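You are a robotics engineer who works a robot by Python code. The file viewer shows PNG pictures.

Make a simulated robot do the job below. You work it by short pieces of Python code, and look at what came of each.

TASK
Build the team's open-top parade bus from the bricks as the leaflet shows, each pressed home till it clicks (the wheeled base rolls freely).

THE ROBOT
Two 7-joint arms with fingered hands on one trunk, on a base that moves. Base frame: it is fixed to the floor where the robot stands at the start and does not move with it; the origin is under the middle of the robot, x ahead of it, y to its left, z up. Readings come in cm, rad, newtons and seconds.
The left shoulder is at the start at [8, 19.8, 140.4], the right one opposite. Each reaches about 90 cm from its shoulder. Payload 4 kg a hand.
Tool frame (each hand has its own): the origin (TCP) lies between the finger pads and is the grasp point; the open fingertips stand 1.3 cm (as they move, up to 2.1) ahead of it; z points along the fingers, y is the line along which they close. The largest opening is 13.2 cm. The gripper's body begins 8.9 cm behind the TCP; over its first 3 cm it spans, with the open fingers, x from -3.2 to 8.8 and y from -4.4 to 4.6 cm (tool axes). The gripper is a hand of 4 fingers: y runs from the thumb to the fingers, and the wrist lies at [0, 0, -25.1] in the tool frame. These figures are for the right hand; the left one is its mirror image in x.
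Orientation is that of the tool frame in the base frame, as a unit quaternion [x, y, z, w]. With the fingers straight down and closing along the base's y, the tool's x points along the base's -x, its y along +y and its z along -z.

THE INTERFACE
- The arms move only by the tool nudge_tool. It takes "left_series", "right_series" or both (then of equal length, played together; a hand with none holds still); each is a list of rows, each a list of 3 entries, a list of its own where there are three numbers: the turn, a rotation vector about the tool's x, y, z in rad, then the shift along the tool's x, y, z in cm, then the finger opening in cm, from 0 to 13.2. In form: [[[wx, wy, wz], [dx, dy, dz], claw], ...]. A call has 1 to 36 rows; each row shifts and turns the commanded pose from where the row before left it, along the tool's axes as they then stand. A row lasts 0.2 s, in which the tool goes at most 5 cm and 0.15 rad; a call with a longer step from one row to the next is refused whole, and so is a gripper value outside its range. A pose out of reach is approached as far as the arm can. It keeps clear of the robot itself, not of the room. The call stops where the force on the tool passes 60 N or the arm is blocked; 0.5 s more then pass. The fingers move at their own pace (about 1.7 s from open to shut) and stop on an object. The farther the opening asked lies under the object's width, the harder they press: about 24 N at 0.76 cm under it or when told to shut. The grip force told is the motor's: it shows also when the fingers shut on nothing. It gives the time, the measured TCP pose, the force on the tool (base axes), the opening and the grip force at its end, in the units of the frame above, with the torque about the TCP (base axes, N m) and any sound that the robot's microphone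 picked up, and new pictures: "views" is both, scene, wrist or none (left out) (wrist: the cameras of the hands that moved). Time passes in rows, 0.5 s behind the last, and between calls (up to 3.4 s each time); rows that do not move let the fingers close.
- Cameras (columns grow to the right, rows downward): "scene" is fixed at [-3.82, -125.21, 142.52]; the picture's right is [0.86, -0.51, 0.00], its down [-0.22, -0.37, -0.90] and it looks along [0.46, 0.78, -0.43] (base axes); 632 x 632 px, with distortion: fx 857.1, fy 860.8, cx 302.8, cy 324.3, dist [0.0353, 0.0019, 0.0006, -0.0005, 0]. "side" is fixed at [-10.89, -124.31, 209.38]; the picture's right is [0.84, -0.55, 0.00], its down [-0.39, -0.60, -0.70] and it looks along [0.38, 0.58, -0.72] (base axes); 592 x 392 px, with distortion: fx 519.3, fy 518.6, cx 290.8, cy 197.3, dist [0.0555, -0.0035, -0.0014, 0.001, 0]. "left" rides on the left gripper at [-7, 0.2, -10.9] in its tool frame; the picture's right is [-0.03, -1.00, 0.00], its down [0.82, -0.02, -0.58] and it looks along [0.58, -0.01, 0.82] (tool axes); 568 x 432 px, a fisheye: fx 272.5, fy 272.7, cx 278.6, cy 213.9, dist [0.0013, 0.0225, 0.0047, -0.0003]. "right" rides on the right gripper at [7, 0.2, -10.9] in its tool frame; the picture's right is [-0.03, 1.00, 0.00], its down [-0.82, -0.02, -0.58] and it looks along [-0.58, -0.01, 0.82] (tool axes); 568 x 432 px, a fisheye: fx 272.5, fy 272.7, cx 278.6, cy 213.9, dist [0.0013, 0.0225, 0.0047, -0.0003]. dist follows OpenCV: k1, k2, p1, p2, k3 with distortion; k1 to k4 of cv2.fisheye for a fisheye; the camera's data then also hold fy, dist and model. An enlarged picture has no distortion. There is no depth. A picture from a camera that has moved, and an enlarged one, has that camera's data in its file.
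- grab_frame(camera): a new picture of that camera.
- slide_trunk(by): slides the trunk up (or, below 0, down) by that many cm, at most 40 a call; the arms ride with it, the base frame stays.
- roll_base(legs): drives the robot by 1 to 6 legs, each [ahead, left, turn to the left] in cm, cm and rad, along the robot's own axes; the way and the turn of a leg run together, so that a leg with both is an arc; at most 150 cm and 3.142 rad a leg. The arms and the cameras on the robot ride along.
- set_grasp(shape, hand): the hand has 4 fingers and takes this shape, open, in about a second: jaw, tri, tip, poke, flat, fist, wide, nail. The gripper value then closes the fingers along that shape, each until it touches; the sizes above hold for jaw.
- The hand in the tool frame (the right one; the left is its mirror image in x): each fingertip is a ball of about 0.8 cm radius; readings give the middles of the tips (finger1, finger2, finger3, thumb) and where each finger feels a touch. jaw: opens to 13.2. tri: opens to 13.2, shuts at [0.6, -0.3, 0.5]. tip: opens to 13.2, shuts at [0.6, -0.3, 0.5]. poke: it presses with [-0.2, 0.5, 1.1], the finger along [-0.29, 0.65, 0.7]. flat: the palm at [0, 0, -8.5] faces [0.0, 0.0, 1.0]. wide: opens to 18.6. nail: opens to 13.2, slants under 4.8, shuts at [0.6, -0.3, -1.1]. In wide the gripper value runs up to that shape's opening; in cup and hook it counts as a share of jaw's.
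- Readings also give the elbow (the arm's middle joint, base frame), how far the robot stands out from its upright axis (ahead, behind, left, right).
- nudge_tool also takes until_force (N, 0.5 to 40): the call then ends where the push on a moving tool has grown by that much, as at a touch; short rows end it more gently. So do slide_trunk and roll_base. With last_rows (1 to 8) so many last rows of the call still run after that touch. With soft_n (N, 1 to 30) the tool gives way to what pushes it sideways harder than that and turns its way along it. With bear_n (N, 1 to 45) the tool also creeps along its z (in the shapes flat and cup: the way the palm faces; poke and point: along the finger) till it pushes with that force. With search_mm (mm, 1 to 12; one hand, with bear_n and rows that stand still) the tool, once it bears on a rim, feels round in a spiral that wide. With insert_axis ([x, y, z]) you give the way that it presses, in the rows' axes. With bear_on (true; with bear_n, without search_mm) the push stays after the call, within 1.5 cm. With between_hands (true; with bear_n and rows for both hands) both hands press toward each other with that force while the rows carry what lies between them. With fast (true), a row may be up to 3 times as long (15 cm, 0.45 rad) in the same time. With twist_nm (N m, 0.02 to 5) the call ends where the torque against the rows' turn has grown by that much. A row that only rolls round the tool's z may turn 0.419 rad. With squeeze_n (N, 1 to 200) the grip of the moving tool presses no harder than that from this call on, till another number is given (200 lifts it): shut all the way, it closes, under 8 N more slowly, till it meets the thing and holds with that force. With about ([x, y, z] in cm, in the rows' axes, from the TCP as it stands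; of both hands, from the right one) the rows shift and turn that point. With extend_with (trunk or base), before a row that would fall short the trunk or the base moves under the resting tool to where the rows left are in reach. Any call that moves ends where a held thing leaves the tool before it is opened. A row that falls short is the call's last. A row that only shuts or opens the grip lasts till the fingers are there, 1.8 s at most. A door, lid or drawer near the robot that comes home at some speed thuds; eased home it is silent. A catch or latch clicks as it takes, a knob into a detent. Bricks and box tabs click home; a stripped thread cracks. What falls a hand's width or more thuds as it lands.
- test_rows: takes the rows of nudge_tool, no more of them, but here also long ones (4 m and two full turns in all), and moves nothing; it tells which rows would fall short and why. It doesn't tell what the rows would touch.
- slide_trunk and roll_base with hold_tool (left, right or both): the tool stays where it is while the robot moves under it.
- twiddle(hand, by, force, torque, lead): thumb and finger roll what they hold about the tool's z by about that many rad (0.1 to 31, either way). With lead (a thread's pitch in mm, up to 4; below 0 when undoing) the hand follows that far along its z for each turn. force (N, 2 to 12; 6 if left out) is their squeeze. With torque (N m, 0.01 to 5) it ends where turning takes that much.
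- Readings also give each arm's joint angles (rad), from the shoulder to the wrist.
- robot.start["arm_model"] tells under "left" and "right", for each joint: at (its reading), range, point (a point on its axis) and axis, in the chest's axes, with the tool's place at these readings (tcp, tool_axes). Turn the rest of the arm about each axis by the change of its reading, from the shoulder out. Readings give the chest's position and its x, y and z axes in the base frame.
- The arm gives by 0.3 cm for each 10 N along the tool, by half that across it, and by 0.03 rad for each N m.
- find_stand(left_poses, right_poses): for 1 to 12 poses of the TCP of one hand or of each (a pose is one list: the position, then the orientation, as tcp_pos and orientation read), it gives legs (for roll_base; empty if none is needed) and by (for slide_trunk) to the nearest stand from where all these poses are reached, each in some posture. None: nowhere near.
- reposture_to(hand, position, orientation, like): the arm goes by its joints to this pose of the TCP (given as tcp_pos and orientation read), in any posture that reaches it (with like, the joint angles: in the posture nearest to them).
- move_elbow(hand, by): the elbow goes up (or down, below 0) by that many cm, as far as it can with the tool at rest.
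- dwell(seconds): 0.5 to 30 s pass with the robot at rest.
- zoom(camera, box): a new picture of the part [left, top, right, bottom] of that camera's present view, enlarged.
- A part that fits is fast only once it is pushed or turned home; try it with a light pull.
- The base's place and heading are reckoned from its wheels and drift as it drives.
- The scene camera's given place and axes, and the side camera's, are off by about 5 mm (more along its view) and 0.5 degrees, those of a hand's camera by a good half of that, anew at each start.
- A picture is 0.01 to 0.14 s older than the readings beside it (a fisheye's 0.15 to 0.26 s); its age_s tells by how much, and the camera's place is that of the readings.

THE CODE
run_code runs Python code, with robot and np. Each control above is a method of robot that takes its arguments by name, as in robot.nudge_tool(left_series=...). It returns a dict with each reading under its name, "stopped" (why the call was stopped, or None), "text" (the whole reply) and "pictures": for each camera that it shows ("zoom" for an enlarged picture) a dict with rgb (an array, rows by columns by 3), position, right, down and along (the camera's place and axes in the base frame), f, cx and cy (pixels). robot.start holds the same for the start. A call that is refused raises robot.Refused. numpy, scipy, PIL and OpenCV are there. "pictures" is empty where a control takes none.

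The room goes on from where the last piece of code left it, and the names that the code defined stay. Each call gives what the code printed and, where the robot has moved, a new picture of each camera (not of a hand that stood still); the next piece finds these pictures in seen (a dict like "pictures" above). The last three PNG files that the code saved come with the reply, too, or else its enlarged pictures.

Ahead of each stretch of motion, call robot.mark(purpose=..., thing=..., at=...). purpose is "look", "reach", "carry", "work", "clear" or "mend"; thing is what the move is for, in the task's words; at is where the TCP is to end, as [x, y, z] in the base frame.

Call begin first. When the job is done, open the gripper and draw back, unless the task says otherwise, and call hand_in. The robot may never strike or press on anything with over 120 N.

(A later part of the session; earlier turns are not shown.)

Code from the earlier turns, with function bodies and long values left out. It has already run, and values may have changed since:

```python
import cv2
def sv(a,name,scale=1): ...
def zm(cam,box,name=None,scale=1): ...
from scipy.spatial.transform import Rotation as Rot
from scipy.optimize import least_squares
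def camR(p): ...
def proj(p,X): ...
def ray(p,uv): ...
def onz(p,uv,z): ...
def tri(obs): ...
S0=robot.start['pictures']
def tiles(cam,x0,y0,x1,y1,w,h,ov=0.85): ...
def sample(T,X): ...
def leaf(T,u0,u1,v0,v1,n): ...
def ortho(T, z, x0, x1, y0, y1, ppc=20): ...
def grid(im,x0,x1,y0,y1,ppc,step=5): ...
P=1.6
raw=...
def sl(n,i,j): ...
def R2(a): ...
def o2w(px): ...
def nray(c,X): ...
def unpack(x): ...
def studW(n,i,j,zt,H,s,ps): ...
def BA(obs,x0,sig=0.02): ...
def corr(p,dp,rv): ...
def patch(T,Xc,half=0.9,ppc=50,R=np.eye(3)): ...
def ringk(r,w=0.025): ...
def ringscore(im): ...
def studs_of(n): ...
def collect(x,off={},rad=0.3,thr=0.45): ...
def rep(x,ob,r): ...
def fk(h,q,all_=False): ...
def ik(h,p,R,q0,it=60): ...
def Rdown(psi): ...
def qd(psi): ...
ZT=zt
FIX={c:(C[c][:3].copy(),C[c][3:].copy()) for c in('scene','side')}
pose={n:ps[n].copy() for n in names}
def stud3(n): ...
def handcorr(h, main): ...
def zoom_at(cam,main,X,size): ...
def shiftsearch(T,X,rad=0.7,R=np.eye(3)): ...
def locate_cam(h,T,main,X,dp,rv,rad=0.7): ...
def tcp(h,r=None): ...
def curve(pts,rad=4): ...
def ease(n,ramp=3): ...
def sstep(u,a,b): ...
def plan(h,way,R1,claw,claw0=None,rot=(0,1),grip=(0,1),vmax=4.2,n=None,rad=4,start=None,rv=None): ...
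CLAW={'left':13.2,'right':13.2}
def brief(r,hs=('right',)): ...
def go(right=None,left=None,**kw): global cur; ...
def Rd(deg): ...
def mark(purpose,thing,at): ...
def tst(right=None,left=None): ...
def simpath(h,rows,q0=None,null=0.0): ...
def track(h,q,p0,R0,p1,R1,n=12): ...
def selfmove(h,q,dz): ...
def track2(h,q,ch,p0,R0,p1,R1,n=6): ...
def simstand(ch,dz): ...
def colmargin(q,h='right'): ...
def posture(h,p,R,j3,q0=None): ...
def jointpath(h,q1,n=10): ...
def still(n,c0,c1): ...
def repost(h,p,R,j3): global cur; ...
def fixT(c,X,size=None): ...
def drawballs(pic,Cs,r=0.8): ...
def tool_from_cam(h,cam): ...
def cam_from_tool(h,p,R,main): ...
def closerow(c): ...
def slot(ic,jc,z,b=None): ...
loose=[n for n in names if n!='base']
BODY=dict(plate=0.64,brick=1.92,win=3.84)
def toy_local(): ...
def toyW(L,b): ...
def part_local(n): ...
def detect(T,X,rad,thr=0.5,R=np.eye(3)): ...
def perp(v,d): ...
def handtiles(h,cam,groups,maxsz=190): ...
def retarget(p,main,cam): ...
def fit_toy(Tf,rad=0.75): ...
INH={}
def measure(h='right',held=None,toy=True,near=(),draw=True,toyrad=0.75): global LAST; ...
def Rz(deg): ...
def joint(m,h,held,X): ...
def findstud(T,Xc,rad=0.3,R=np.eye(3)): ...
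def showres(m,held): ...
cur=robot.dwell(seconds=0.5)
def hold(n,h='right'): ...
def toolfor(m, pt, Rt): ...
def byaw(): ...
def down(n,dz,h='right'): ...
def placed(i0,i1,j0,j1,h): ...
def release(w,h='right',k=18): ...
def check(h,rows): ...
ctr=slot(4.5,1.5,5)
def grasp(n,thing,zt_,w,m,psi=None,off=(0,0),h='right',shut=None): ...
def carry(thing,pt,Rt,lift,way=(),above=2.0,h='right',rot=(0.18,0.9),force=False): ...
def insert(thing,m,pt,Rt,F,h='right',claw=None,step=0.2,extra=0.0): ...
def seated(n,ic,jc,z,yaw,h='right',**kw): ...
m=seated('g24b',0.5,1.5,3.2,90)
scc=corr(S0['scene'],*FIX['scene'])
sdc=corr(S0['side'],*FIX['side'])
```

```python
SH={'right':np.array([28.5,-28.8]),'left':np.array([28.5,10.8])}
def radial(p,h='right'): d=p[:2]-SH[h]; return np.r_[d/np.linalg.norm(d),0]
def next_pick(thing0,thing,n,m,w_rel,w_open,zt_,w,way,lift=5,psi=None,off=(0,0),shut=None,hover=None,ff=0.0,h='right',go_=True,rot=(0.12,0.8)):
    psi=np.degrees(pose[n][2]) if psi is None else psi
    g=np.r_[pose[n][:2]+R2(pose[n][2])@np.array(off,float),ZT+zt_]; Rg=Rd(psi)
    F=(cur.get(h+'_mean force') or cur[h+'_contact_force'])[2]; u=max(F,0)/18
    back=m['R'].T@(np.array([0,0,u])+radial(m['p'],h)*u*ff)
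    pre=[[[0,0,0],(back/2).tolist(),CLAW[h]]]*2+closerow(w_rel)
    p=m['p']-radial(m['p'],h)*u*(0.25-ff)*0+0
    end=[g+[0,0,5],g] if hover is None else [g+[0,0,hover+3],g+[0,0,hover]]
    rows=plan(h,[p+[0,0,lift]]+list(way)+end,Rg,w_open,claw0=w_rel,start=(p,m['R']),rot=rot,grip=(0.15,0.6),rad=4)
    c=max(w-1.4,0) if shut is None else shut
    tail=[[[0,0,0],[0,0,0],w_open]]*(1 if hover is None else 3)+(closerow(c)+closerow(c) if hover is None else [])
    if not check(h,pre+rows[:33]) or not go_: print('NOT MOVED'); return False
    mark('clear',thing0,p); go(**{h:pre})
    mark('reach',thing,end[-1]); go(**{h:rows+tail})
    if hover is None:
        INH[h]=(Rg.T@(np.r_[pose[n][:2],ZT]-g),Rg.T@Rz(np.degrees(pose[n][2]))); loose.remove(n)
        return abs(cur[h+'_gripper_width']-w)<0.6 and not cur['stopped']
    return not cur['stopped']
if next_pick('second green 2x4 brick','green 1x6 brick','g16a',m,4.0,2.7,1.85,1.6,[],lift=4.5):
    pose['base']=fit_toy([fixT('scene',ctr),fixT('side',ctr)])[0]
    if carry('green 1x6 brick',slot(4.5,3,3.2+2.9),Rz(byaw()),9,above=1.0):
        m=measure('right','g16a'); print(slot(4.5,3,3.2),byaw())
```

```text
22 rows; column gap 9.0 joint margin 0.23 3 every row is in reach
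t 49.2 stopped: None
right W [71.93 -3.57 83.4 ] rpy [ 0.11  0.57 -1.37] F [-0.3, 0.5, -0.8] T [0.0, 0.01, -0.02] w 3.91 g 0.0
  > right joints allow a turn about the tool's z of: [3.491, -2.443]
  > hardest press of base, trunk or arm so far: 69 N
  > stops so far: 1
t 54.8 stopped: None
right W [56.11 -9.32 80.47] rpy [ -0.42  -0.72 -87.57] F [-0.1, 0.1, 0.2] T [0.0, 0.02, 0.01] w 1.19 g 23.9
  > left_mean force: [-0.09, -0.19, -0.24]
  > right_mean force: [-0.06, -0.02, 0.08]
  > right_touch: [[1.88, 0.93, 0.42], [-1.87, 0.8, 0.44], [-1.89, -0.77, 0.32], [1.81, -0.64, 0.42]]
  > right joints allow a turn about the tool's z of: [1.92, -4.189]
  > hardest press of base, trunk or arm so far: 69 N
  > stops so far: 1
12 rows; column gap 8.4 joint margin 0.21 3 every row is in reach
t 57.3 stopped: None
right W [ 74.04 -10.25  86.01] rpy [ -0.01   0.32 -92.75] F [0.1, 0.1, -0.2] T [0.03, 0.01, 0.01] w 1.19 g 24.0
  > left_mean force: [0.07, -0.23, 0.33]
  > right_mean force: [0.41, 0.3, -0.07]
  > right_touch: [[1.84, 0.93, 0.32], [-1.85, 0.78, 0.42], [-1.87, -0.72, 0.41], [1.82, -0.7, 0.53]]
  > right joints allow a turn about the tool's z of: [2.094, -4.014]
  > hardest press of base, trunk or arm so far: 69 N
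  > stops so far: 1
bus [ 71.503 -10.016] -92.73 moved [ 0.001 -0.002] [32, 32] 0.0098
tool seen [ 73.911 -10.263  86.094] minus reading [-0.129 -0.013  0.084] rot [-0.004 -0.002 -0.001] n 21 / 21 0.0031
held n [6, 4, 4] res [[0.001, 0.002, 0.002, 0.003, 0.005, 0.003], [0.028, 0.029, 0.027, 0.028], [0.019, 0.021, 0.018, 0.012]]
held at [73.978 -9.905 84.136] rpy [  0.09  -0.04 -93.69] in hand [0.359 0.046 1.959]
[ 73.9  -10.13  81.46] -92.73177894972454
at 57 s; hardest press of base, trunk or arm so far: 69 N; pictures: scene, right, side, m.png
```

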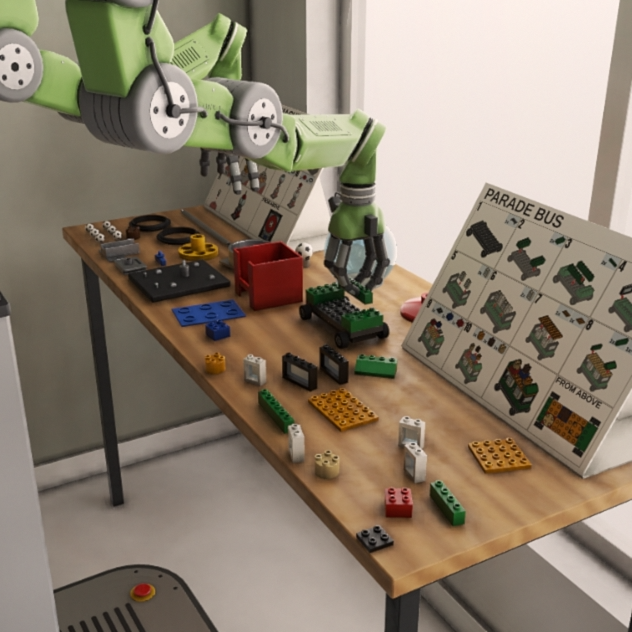

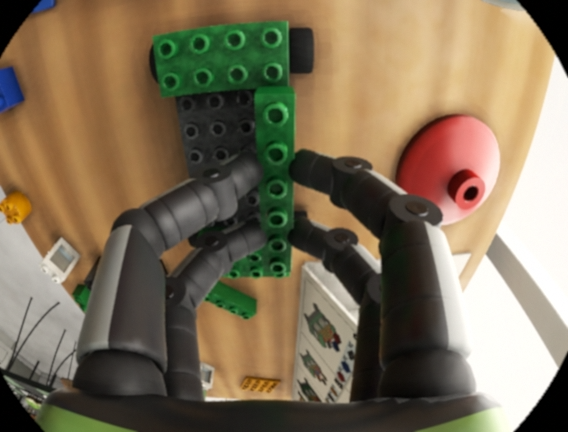

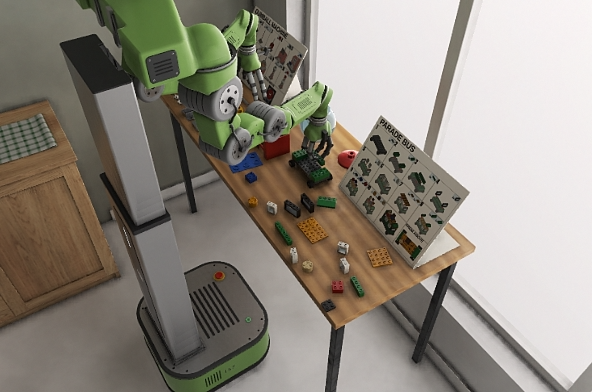

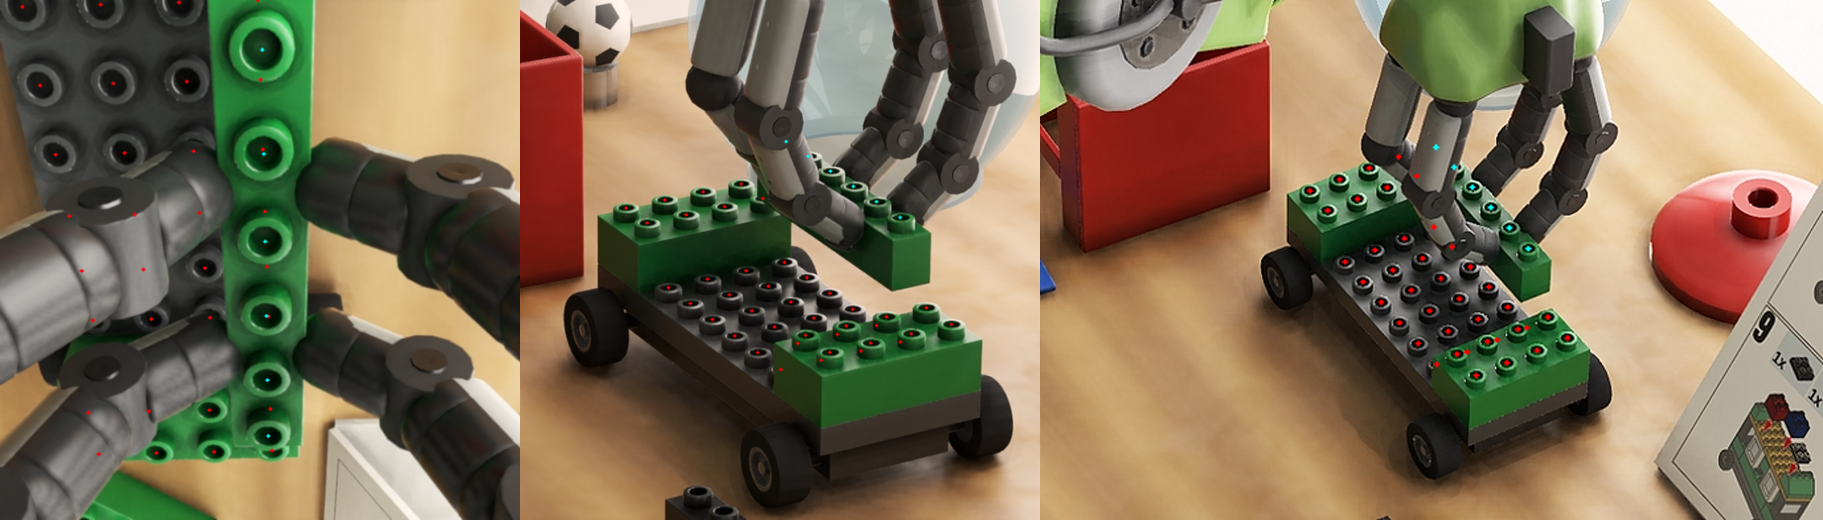

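```python
CMD={}
_go0=go
def go(right=None,left=None,**kw):
    r=_go0(right,left,**kw)
    for h,rows in(('right',right),('left',left)):
        if rows and h in CMD:
            if r['stopped'] or 'bear_n' in kw: del CMD[h]; continue
            p,R=CMD[h]
            for w,d,_ in rows: p=p+R@np.array(d); R=R@Rot.from_rotvec(w).as_matrix()
            CMD[h]=(p,R)
    return r
def align(thing,m,pt,Rt,h='right',n=2):
    CMD[h]=(m['p'],m['R']); p1,R1=toolfor(m,pt,Rt)
    mark('carry',thing,p1); go(**{h:plan(h,[p1],R1,CLAW[h],start=CMD[h],n=n)+hold(3,h)})
align('green 1x6 brick',m,slot(4.5,3,3.2+2.25),Rz(byaw()))
m=seated('g16a',4.5,3,3.2,0)
```

```text
t 58.4 stopped: None
right W [ 74.02 -10.48  85.85] rpy [ -0.09   0.24 -92.27] F [0.5, -1.1, 0.0] T [0.02, -0.01, 0.03] w 1.19 g 23.8
  > left_mean force: [0.3, -0.2, 0.12]
  > right_mean force: [0.05, 0.45, -0.11]
  > right_touch: [[1.99, 0.86, 0.36], [-1.79, 0.83, 0.39], [-1.89, -0.87, 0.47], [1.81, -0.64, 0.58]]
  > right joints allow a turn about the tool's z of: [2.094, -4.014]
  > hardest press of base, trunk or arm so far: 69 N
  > stops so far: 1
bus [ 71.503 -10.016] -92.73 moved [0.001 0.   ] [32, 31] 0.0101
tool seen [ 73.909 -10.558  85.762] minus reading [-0.111 -0.078 -0.088] rot [-0.003 -0.005 -0.001] n 21 / 21 0.0037
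held n [6, 4, 4] res [[0.002, 0.001, 0.001, 0.001, 0.001, 0.004], [0.007, 0.007, 0.005, 0.009], [0.025, 0.019, 0.015, 0.014]]
held at [ 73.972 -10.197  83.801] rpy [  0.15  -0.04 -93.21] in hand [0.36  0.042 1.961]
error from seat [ 0.071 -0.067  2.341] yaw -0.48
at 58 s; hardest press of base, trunk or arm so far: 69 N; pictures: scene, right, side, m.png
```

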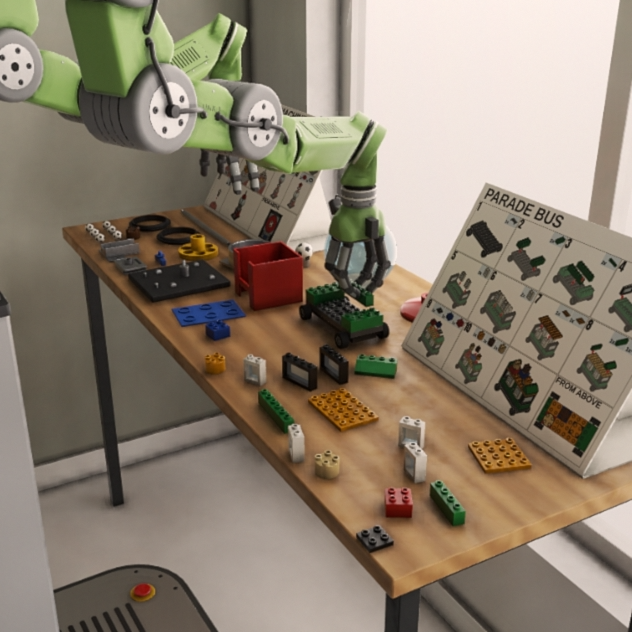

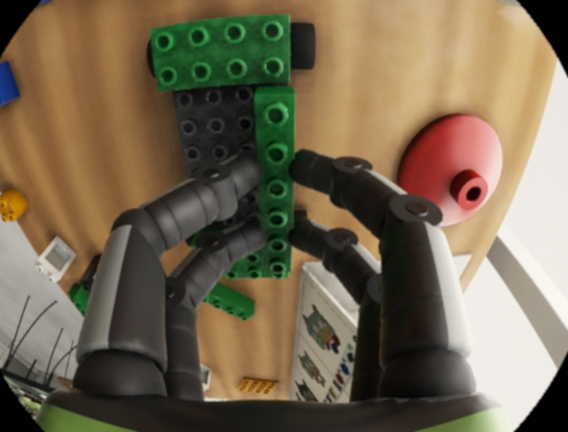

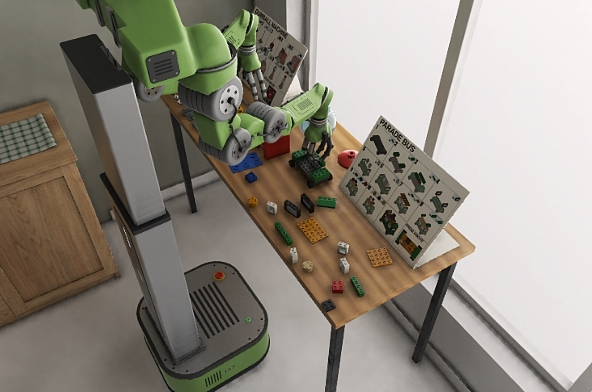

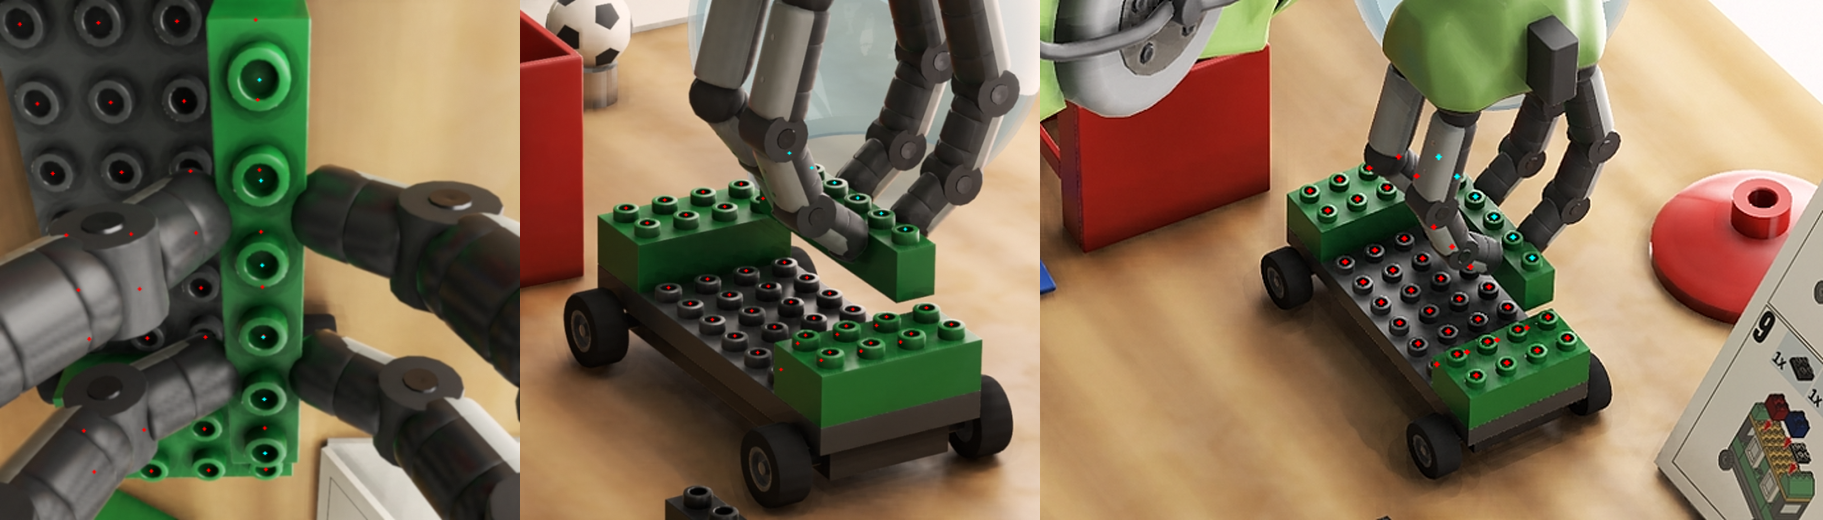

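```python
def lower(thing,m,pt,Rt,z1,z2,h='right',F=3,step=0.3):
    p1,R1=toolfor(m,pt+[0,0,z1],Rt); rows=plan(h,[p1],R1,CLAW[h],start=(m['p'],m['R']),n=2)
    n=int(np.ceil((z1-z2)/step)); d=R1.T@np.array([0,0,-(z1-z2)/n]); CMD[h]=(m['p'],m['R'])
    mark('carry',thing,p1-[0,0,z1-z2]); go(**{h:rows+[[[0,0,0],d.tolist(),CLAW[h]]]*n+hold(2,h)},until_force=F)
lower('green 1x6 brick',m,slot(4.5,3,3.2),Rz(byaw()),2.1,0.45)
m=seated('g16a',4.5,3,3.2,0)
```

```text
t 60.1 stopped: stopped in row 6 (right hand): the force on the tool changed by as much as was asked; the commanded pose now lies on the row's line, as far along as the tool got
right W [ 73.9 -10.3  85.3] rpy [ -0.25   0.56 -91.78] F [-0.2, -0.2, 2.4] T [0.12, -0.02, 0.04] w 1.21 g 24.0
  > right_touch: [[1.81, 0.89, 0.37], [-1.87, 0.77, 0.39], [-1.83, -0.65, 0.39], [1.83, -0.7, 0.56]]
  > right joints allow a turn about the tool's z of: [2.094, -4.014]
  > hardest press of base, trunk or arm so far: 69 N
  > stops so far: 1
  > stopped in row 6 (right hand): the force on the tool changed by as much as was asked; the commanded pose now lies on the row's line, as far along as the tool got
bus [71.506 -9.97 ] -92.73 moved [0.002 0.046] [31, 28] 0.0088
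tool seen [ 73.821 -10.389  85.236] minus reading [-0.079 -0.089 -0.064] rot [-0.006 -0.006  0.   ] n 22 / 22 0.0037
held n [6, 4, 4] res [[0.004, 0.004, 0.003, 0.003, 0.005, 0.004], [0.042, 0.044, 0.042, 0.051], [0.039, 0.024, 0.027, 0.026]]
held at [ 73.883 -10.019  83.27 ] rpy [  0.04   0.88 -92.47] in hand [0.365 0.048 1.967]
error from seat [-0.02   0.066  1.81 ] yaw 0.26
at 60 s; hardest press of base, trunk or arm so far: 69 N; pictures: scene, right, side, m.png
```

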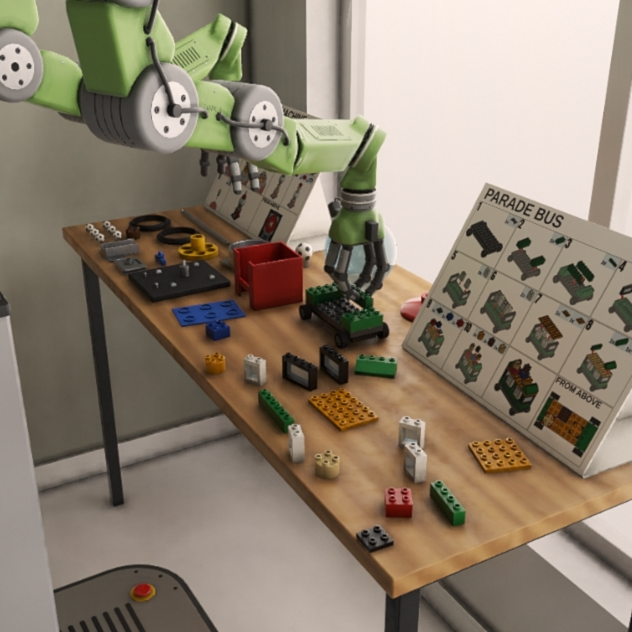

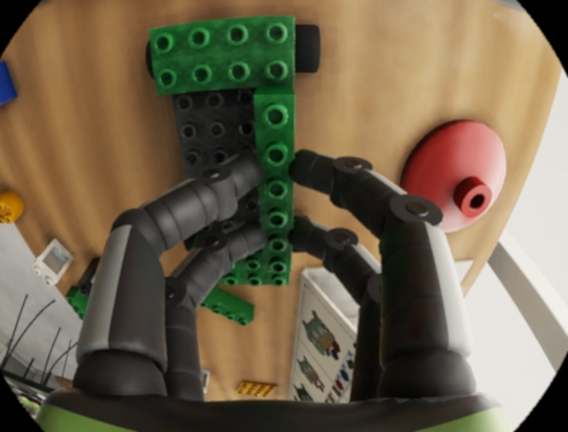

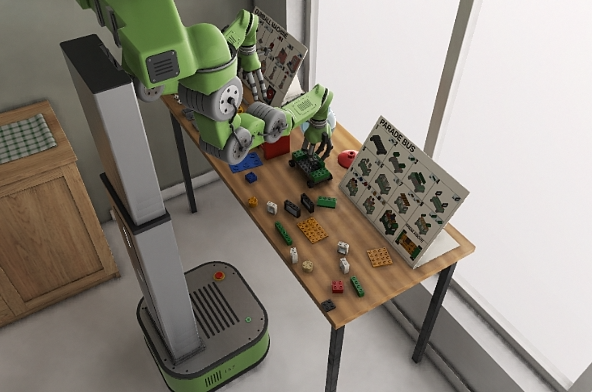

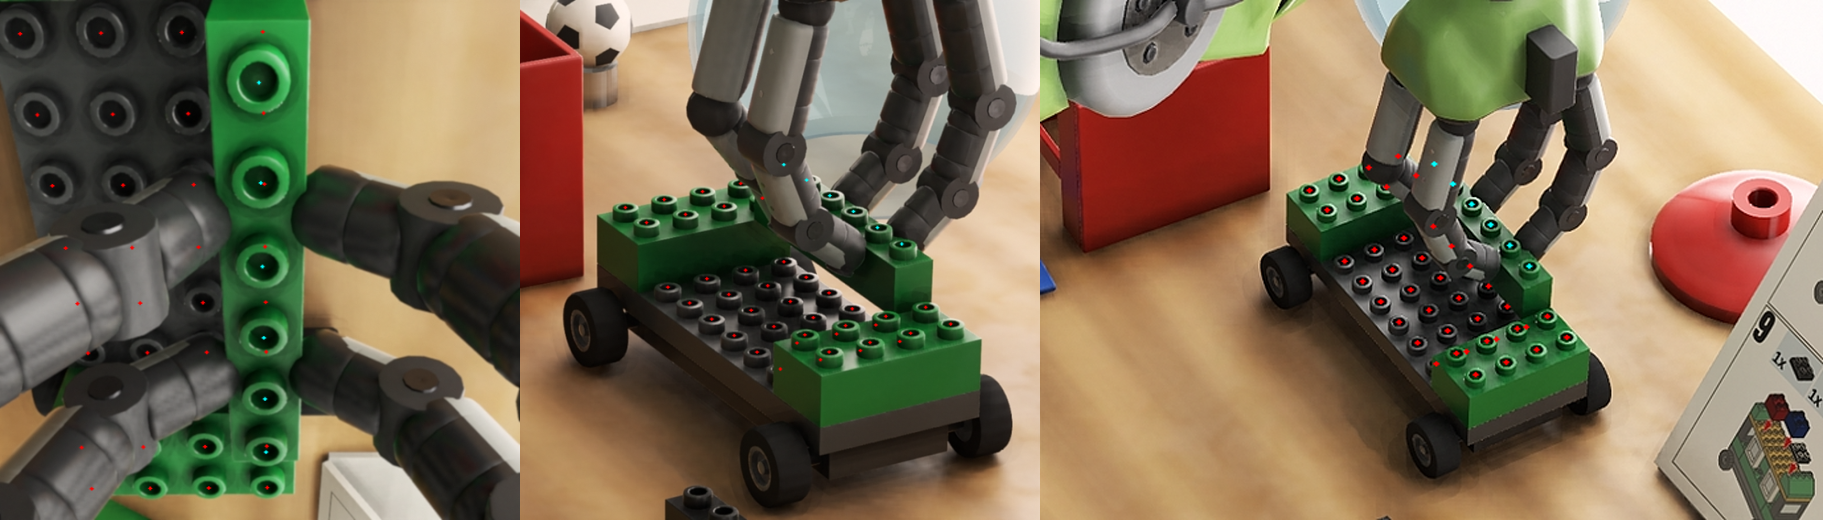

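```python
def partrows(m,poses,h='right',start=None,claw=None):
    p,R=start or (m['p'],m['R']); rows=[]
    for pt,Rt in poses:
        p1,R1=toolfor(m,pt,Rt); rows.append([Rot.from_matrix(R.T@R1).as_rotvec().tolist(),(R.T@(p1-p)).tolist(),CLAW[h] if claw is None else claw]); p,R=p1,R1
    return rows
def Ry(d): return Rot.from_euler('y',d,degrees=True).as_matrix()
s0=slot(4.5,3,3.2); Rb=Rz(byaw()); a=Rb[:,0]; Z=np.array([0,0,1.])
poses=[(s0-0.066*a+1.83*Z,Rb@Ry(2.5))]*2+[(s0+0.1*a+1.83*Z,Rb@Ry(2.5)),(s0+0.22*a+1.83*Z,Rb@Ry(2.5)),(s0+0.24*a+1.75*Z,Rb@Ry(2.0)),(s0+0.24*a+1.55*Z,Rb@Ry(1.0))]+[(s0+0.22*a+z*Z,Rb) for z in(1.3,1.0,0.7,0.45,0.45,0.45)]
st=(m['p']-0.13*Z,m['R']@Rot.from_rotvec(m['R'].T@np.array([-0.0036,0,0])).as_matrix())
mark('carry','green 1x6 brick',toolfor(m,s0+0.45*Z,Rb)[0]); go(partrows(m,poses,start=st),until_force=5)
m=seated('g16a',4.5,3,3.2,0)
```

```text
t 62.6 stopped: None
right W [ 73.77 -10.57  83.95] rpy [ -0.4   -0.25 -91.62] F [0.6, 0.3, 0.3] T [-0.02, 0.03, 0.0] w 1.21 g 23.4
  > left_mean force: [-0.38, -0.26, 0.34]
  > right_mean force: [-0.02, 0.15, 0.08]
  > right_touch: [[1.91, 0.98, 0.39], [-1.78, 0.8, 0.38], [-1.98, -0.75, 0.4], [1.78, -0.65, 0.55]]
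  > right joints allow a turn about the tool's z of: [2.094, -4.014]
  > hardest press of base, trunk or arm so far: 69 N
  > stops so far: 1
bus [ 71.487 -10.313] -92.73 moved [-0.019 -0.343] [27, 23] 0.0109
tool seen [ 73.685 -10.805  84.066] minus reading [-0.085 -0.235  0.116] rot [-0.002 -0.004 -0.002] n 22 / 22 0.0043
held n [6, 4, 4] res [[0.002, 0.002, 0.004, 0.005, 0.005, 0.007], [0.059, 0.061, 0.063, 0.066], [0.074, 0.067, 0.072, 0.067]]
held at [ 73.729 -10.472  82.079] rpy [ -0.2   -0.32 -92.66] in hand [0.346 0.04  1.984]
error from seat [-0.155 -0.044  0.619] yaw 0.07
at 63 s; hardest press of base, trunk or arm so far: 69 N; pictures: scene, right, side, m.png
```

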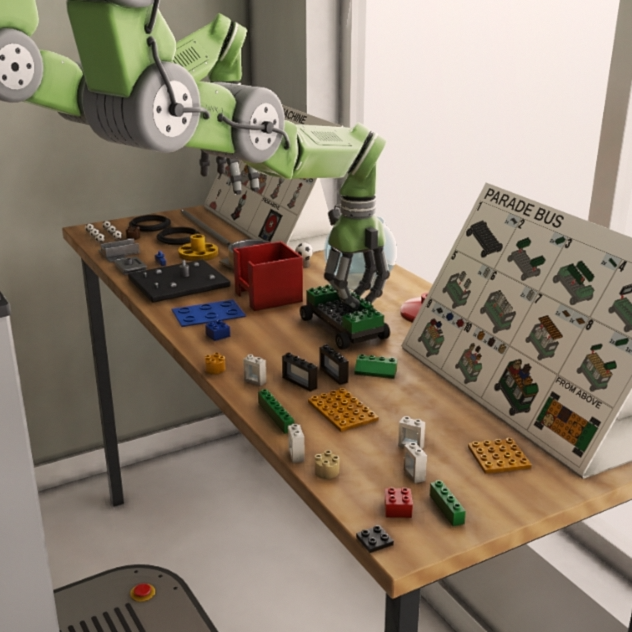

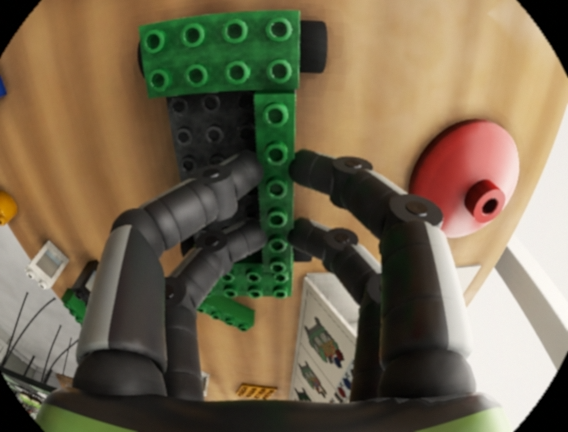

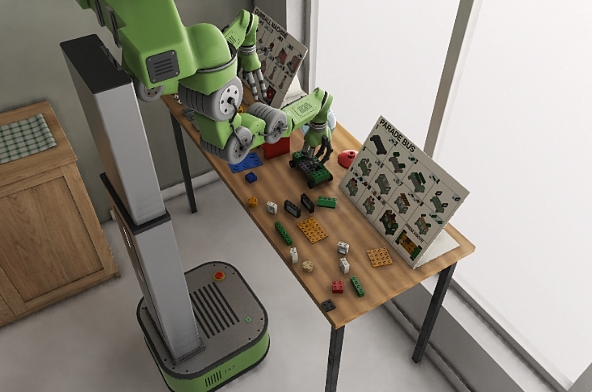

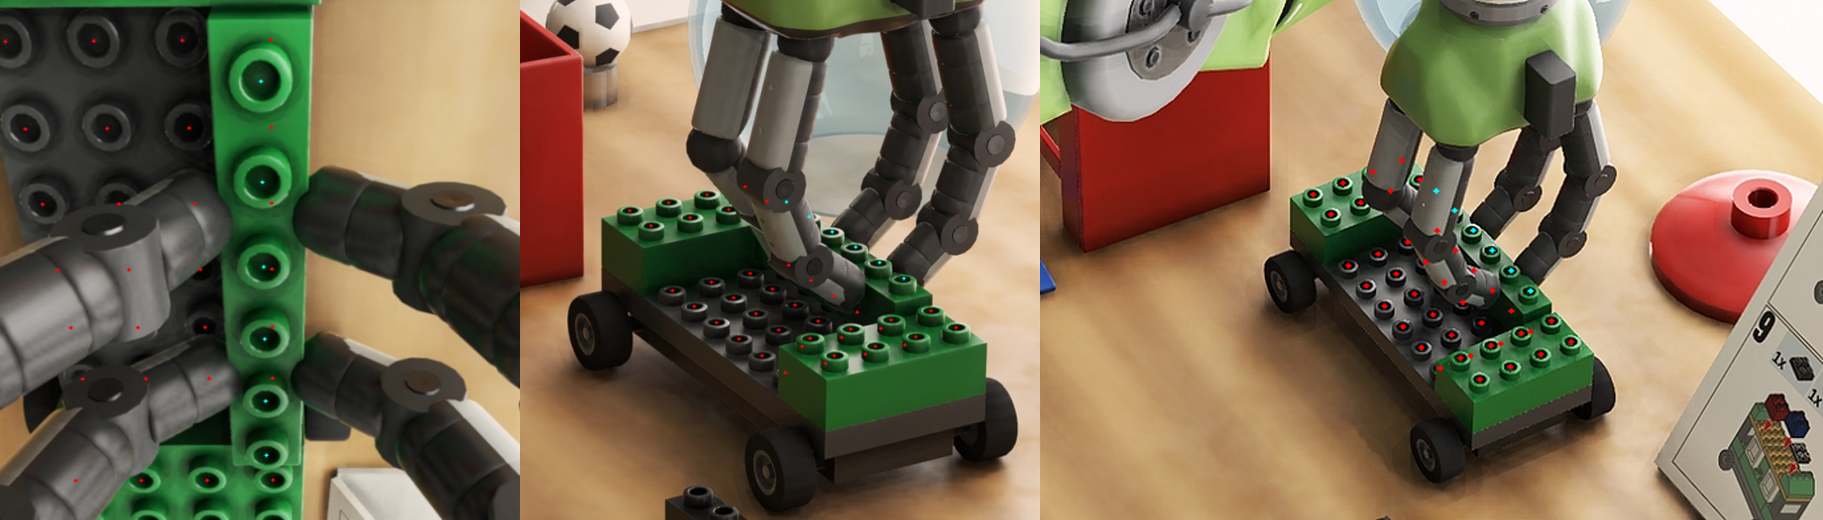

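```python
def refine_fixed(m,held):
    W=part_local(held)@m['Rh'].T+m['ph']; O=[(t['position'],detect([t],W,0.3,0.5)) for t in m['Tf']]; O=[o for o in O if o[1]]
    if not O: return m
    f=lambda y:np.concatenate([perp(W[[k for k,_,_ in d]]+y-o,np.array([x[1] for x in d])).ravel()/0.02 for o,d in O]+[y/0.04])
    y=least_squares(f,np.zeros(3),loss='soft_l1').x; m['ph']=m['ph']+y; m['p']=m['p']+y; print('latest shift',y,[len(d) for _,d in O]); return m
def seated(n,ic,jc,z,yaw,h='right',**kw):
    m=refine_fixed(measure(h,n,**kw),n); e=m['ph']-slot(ic,jc,z)
    print('ERROR from seat (along, across, up)',Rz(byaw()).T@e,'yaw',round((np.degrees(np.arctan2(m['Rh'][1,0],m['Rh'][0,0]))-byaw()-yaw+180)%360-180,2)); return m
m=seated('g16a',4.5,3,3.2,0,draw=False)
s0=slot(4.5,3,3.2); Rb=Rz(byaw())
rows=partrows(m,[(s0+0.47*Z,Rb)]*2+[(s0+0.25*Z,Rb),(s0+0.05*Z,Rb)])
mark('work','green 1x6 brick',toolfor(m,s0,Rb)[0]); go(rows+hold(1))
R1=toolfor(m,s0,Rb)[1]
for k in range(9):
    d=R1.T@(-0.15*Z-0.045*radial(m['p']))
    go([[[0,0,0],d.tolist(),CLAW['right']]]+hold(2))
    if 'click' in cur['text'] or cur['stopped'] or cur['right_contact_force'][2]>26: break
m=seated('g16a',4.5,3,3.2,0)
```

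```text
bus [ 71.487 -10.313] -92.72 moved [-0.  0.] [27, 23] 0.0111
tool seen [ 73.685 -10.804  84.066] minus reading [-0.085 -0.234  0.116] rot [-0.002 -0.004 -0.002] n 22 / 22 0.0044
held n [6, 4, 4] res [[0.002, 0.002, 0.003, 0.005, 0.006, 0.007], [0.058, 0.059, 0.061, 0.064], [0.074, 0.067, 0.07, 0.067]]
held at [ 73.729 -10.473  82.078] rpy [ -0.19  -0.33 -92.65] in hand [0.344 0.04  1.986]
latest shift [-0.04   0.045 -0.032] [4, 4]
ERROR from seat (along, across, up) [ 0.011 -0.195  0.586] yaw 0.07
t 63.7 stopped: None
right W [ 73.99 -10.66  83.9 ] rpy [ -0.25   0.24 -91.78] F [-1.0, -0.3, 5.1] T [-0.06, 0.06, -0.03] w 1.21 g 24.3
  > right_touch: [[1.88, 0.83, 0.47], [-1.83, 0.81, 0.43], [-1.96, -0.73, 0.33], [1.81, -0.73, 0.52]]
  > right joints allow a turn about the tool's z of: [2.094, -4.014]
  > hardest press of base, trunk or arm so far: 69 N
  > stops so far: 1
t 64.4 stopped: None
right W [ 74.09 -10.66  83.86] rpy [ -0.25   0.24 -91.78] F [-2.3, 0.7, 7.2] T [-0.03, 0.04, 0.01] w 1.21 g 23.9
  > left_mean force: [0.07, 0.32, -0.47]
  > right_mean force: [-1.93, 0.56, 7.19]
  > right_touch: [[1.84, 0.87, 0.42], [-1.78, 0.79, 0.39], [-1.84, -0.71, 0.35], [1.81, -0.66, 0.44]]
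  > right joints allow a turn about the tool's z of: [2.094, -4.014]
  > hardest press of base, trunk or arm so far: 69 N
  > stops so far: 1
t 65.1 stopped: None
right W [ 74.11 -10.63  83.84] rpy [ -0.08   0.24 -91.78] F [-2.9, 1.2, 11.8] T [-0.06, 0.14, -0.01] w 1.21 g 24.1
  > left_mean force: [0.4, -0.54, -0.34]
  > right_mean force: [-2.21, 0.02, 11.24]
  > right_touch: [[1.96, 0.9, 0.48], [-1.8, 0.85, 0.36], [-1.95, -0.84, 0.42], [1.88, -0.71, 0.54]]
  > right joints allow a turn about the tool's z of: [2.094, -4.014]
  > hardest press of base, trunk or arm so far: 69 N
  > stops so far: 1
t 65.8 stopped: None
right W [ 74.06 -10.62  83.92] rpy [  0.08   0.24 -91.78] F [-0.9, -0.5, 12.7] T [-0.03, 0.1, -0.06] w 1.21 g 23.7
  > left_mean force: [-0.39, -0.37, -0.06]
  > right_mean force: [-0.86, 0.51, 12.28]
  > right_touch: [[1.92, 0.86, 0.37], [-1.72, 0.81, 0.36], [-1.83, -0.75, 0.4], [1.83, -0.76, 0.49]]
  > right joints allow a turn about the tool's z of: [2.094, -4.014]
  > hardest press of base, trunk or arm so far: 69 N
  > stops so far: 1
t 66.5 stopped: None
right W [ 74.06 -10.66  83.89] rpy [  0.16   0.33 -91.78] F [-0.7, -1.0, 15.7] T [-0.03, 0.07, 0.0] w 1.24 g 23.8
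  > left_mean force: [-0.05, 0.11, -0.3]
  > right_mean force: [-1.0, 0.27, 16.19]
  > right_touch: [[1.91, 0.93, 0.45], [-1.8, 0.85, 0.36], [-1.83, -0.74, 0.36], [1.74, -0.67, 0.47]]
  > right joints allow a turn about the tool's z of: [2.094, -4.014]
  > hardest press of base, trunk or arm so far: 69 N
  > stops so far: 1
t 67.2 stopped: None
right W [ 74.14 -10.61  83.81] rpy [  0.08   0.41 -91.62] F [-3.3, 0.5, 20.7] T [-0.01, 0.12, 0.0] w 1.26 g 24.4
  > left_mean force: [0.02, -0.36, -0.2]
  > right_mean force: [-2.59, 0.06, 19.52]
  > right_touch: [[1.88, 0.96, 0.4], [-1.84, 0.83, 0.36], [-1.86, -0.65, 0.36], [1.9, -0.73, 0.39]]
  > right joints allow a turn about the tool's z of: [2.094, -4.014]
  > hardest press of base, trunk or arm so far: 69 N
  > stops so far: 1
t 68.2 stopped: None
right W [ 74.15 -10.56  83.79] rpy [  0.16   0.16 -91.62] F [-2.3, -0.6, 22.7] T [0.01, 0.13, 0.02] w 1.27 g 24.0
  > left_mean force: [0.26, -0.04, -0.28]
  > right_mean force: [-2.22, 0.29, 21.92]
  > right_touch: [[1.87, 0.93, 0.42], [-1.84, 0.78, 0.35], [-1.86, -0.68, 0.41], [1.74, -0.57, 0.39]]
  > right joints allow a turn about the tool's z of: [2.094, -3.84]
  > hardest press of base, trunk or arm so far: 69 N
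  > stops so far: 1
t 68.9 stopped: None
right W [ 74.14 -10.56  83.78] rpy [  0.16   0.16 -91.62] F [-2.1, 0.3, 23.9] T [0.04, 0.14, 0.0] w 1.28 g 23.9
  > left_mean force: [0.08, 0.2, -0.25]
  > right_mean force: [-1.35, 0.0, 23.25]
  > right_touch: [[1.86, 0.85, 0.41], [-1.75, 0.9, 0.35], [-1.89, -0.74, 0.37], [1.82, -0.59, 0.44]]
  > right joints allow a turn about the tool's z of: [2.094, -3.84]
  > hardest press of base, trunk or arm so far: 69 N
  > stops so far: 1
t 69.6 stopped: None
right W [ 74.36 -10.52  83.69] rpy [  0.24   0.25 -91.62] F [-1.2, 0.0, 26.6] T [0.12, 0.19, 0.04] w 1.32 g 24.1
  > left_mean force: [-0.03, -0.8, -0.18]
  > right_mean force: [-2.78, 0.29, 26.31]
  > right_touch: [[1.91, 0.94, 0.37], [-1.83, 0.95, 0.37], [-1.88, -0.71, 0.34], [1.81, -0.63, 0.46]]
  > right joints allow a turn about the tool's z of: [2.094, -3.84]
  > hardest press of base, trunk or arm so far: 69 N
  > stops so far: 1
bus [ 71.5   -10.141] -92.71 moved [0.013 0.172] [27, 26] 0.0103
tool seen [ 74.116 -10.633  83.639] minus reading [-0.244 -0.113 -0.051] rot [-0.001 -0.006 -0.003] n 22 / 22 0.0054
held n [6, 3] res [[0.003, 0.002, 0.001, 0.002, 0.002, 0.001], [0.023, 0.018, 0.009]]
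held at [ 74.358 -10.293  81.803] rpy [  0.41  -0.16 -92.84] in hand [0.341 0.213 1.839]
latest shift [ 0.012 -0.007  0.002] [3]
ERROR from seat (along, across, up) [0.023 0.475 0.345] yaw -0.13
at 70 s; hardest press of base, trunk or arm so far: 69 N; pictures: scene, right, side, m.png
```

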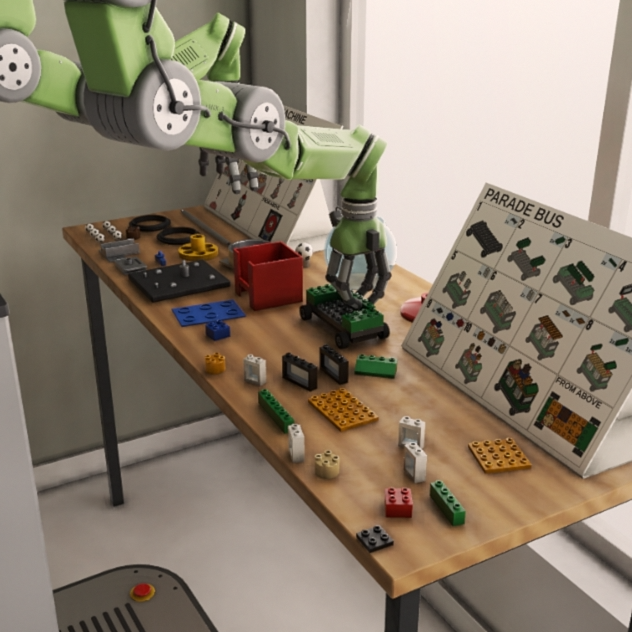

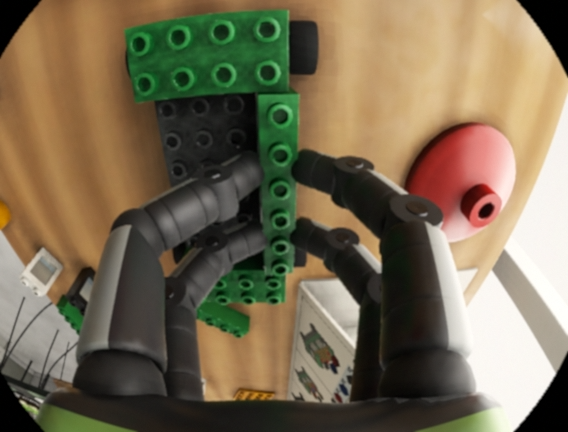

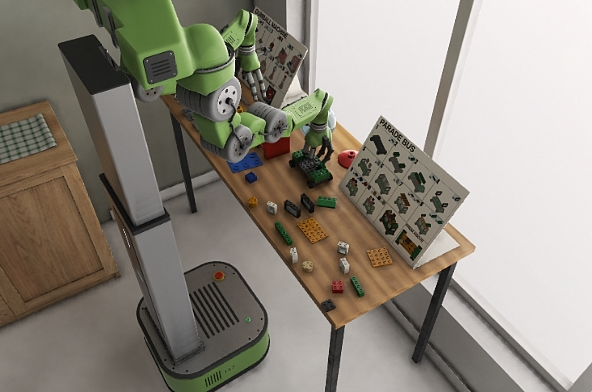

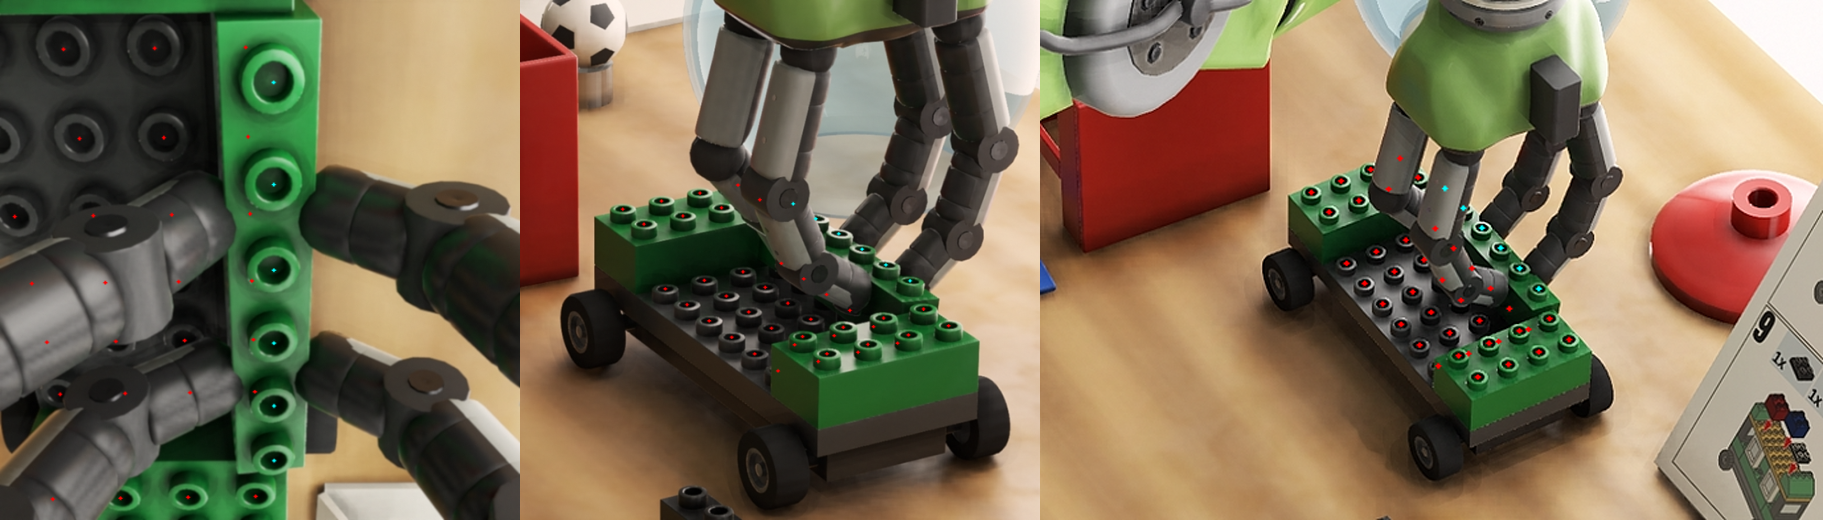

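```python
def boxedges(n,ph,Rh):
    lx,ly=raw[n][0]*P/2-0.01,raw[n][1]*P/2-0.01; hz=BODY[raw[n][2]]
    V=np.array([[sx*lx,sy*ly,z] for sx in(-1,1) for sy in(-1,1) for z in(0,hz)])@Rh.T+ph
    return [(V[a],V[b]) for a in range(8) for b in range(a) if bin(a^b).count('1')==1]
def drawedges(t,E,sc=2,col=(255,0,0),im=None):
    if im is None: im=cv2.resize(np.ascontiguousarray(t['rgb']),None,fx=sc,fy=sc,interpolation=cv2.INTER_CUBIC)
    for a_,b_ in E:
        uv=(proj(t,[a_,b_])*sc+(sc-1)/2)*16; cv2.line(im,tuple(uv[0].astype(int).tolist()),tuple(uv[1].astype(int).tolist()),col,1,cv2.LINE_AA,4)
    return im
main=robot.grab_frame(camera='right')['pictures']['right']
zr=retarget(zm('right',[225,60,335,170]),main,m['cam'])
sv(drawedges(zr,boxedges('g16a',m['ph'],m['Rh'])),'a.png')
zs=fixT('scene',slot(7,3,5)); sv(drawedges(zs,boxedges('g16a',m['ph'],m['Rh']),3)[500:1400,500:1500],'b.png')
```

```text
at 70 s; hardest press of base, trunk or arm so far: 69 N; pictures: a.png, b.png
```

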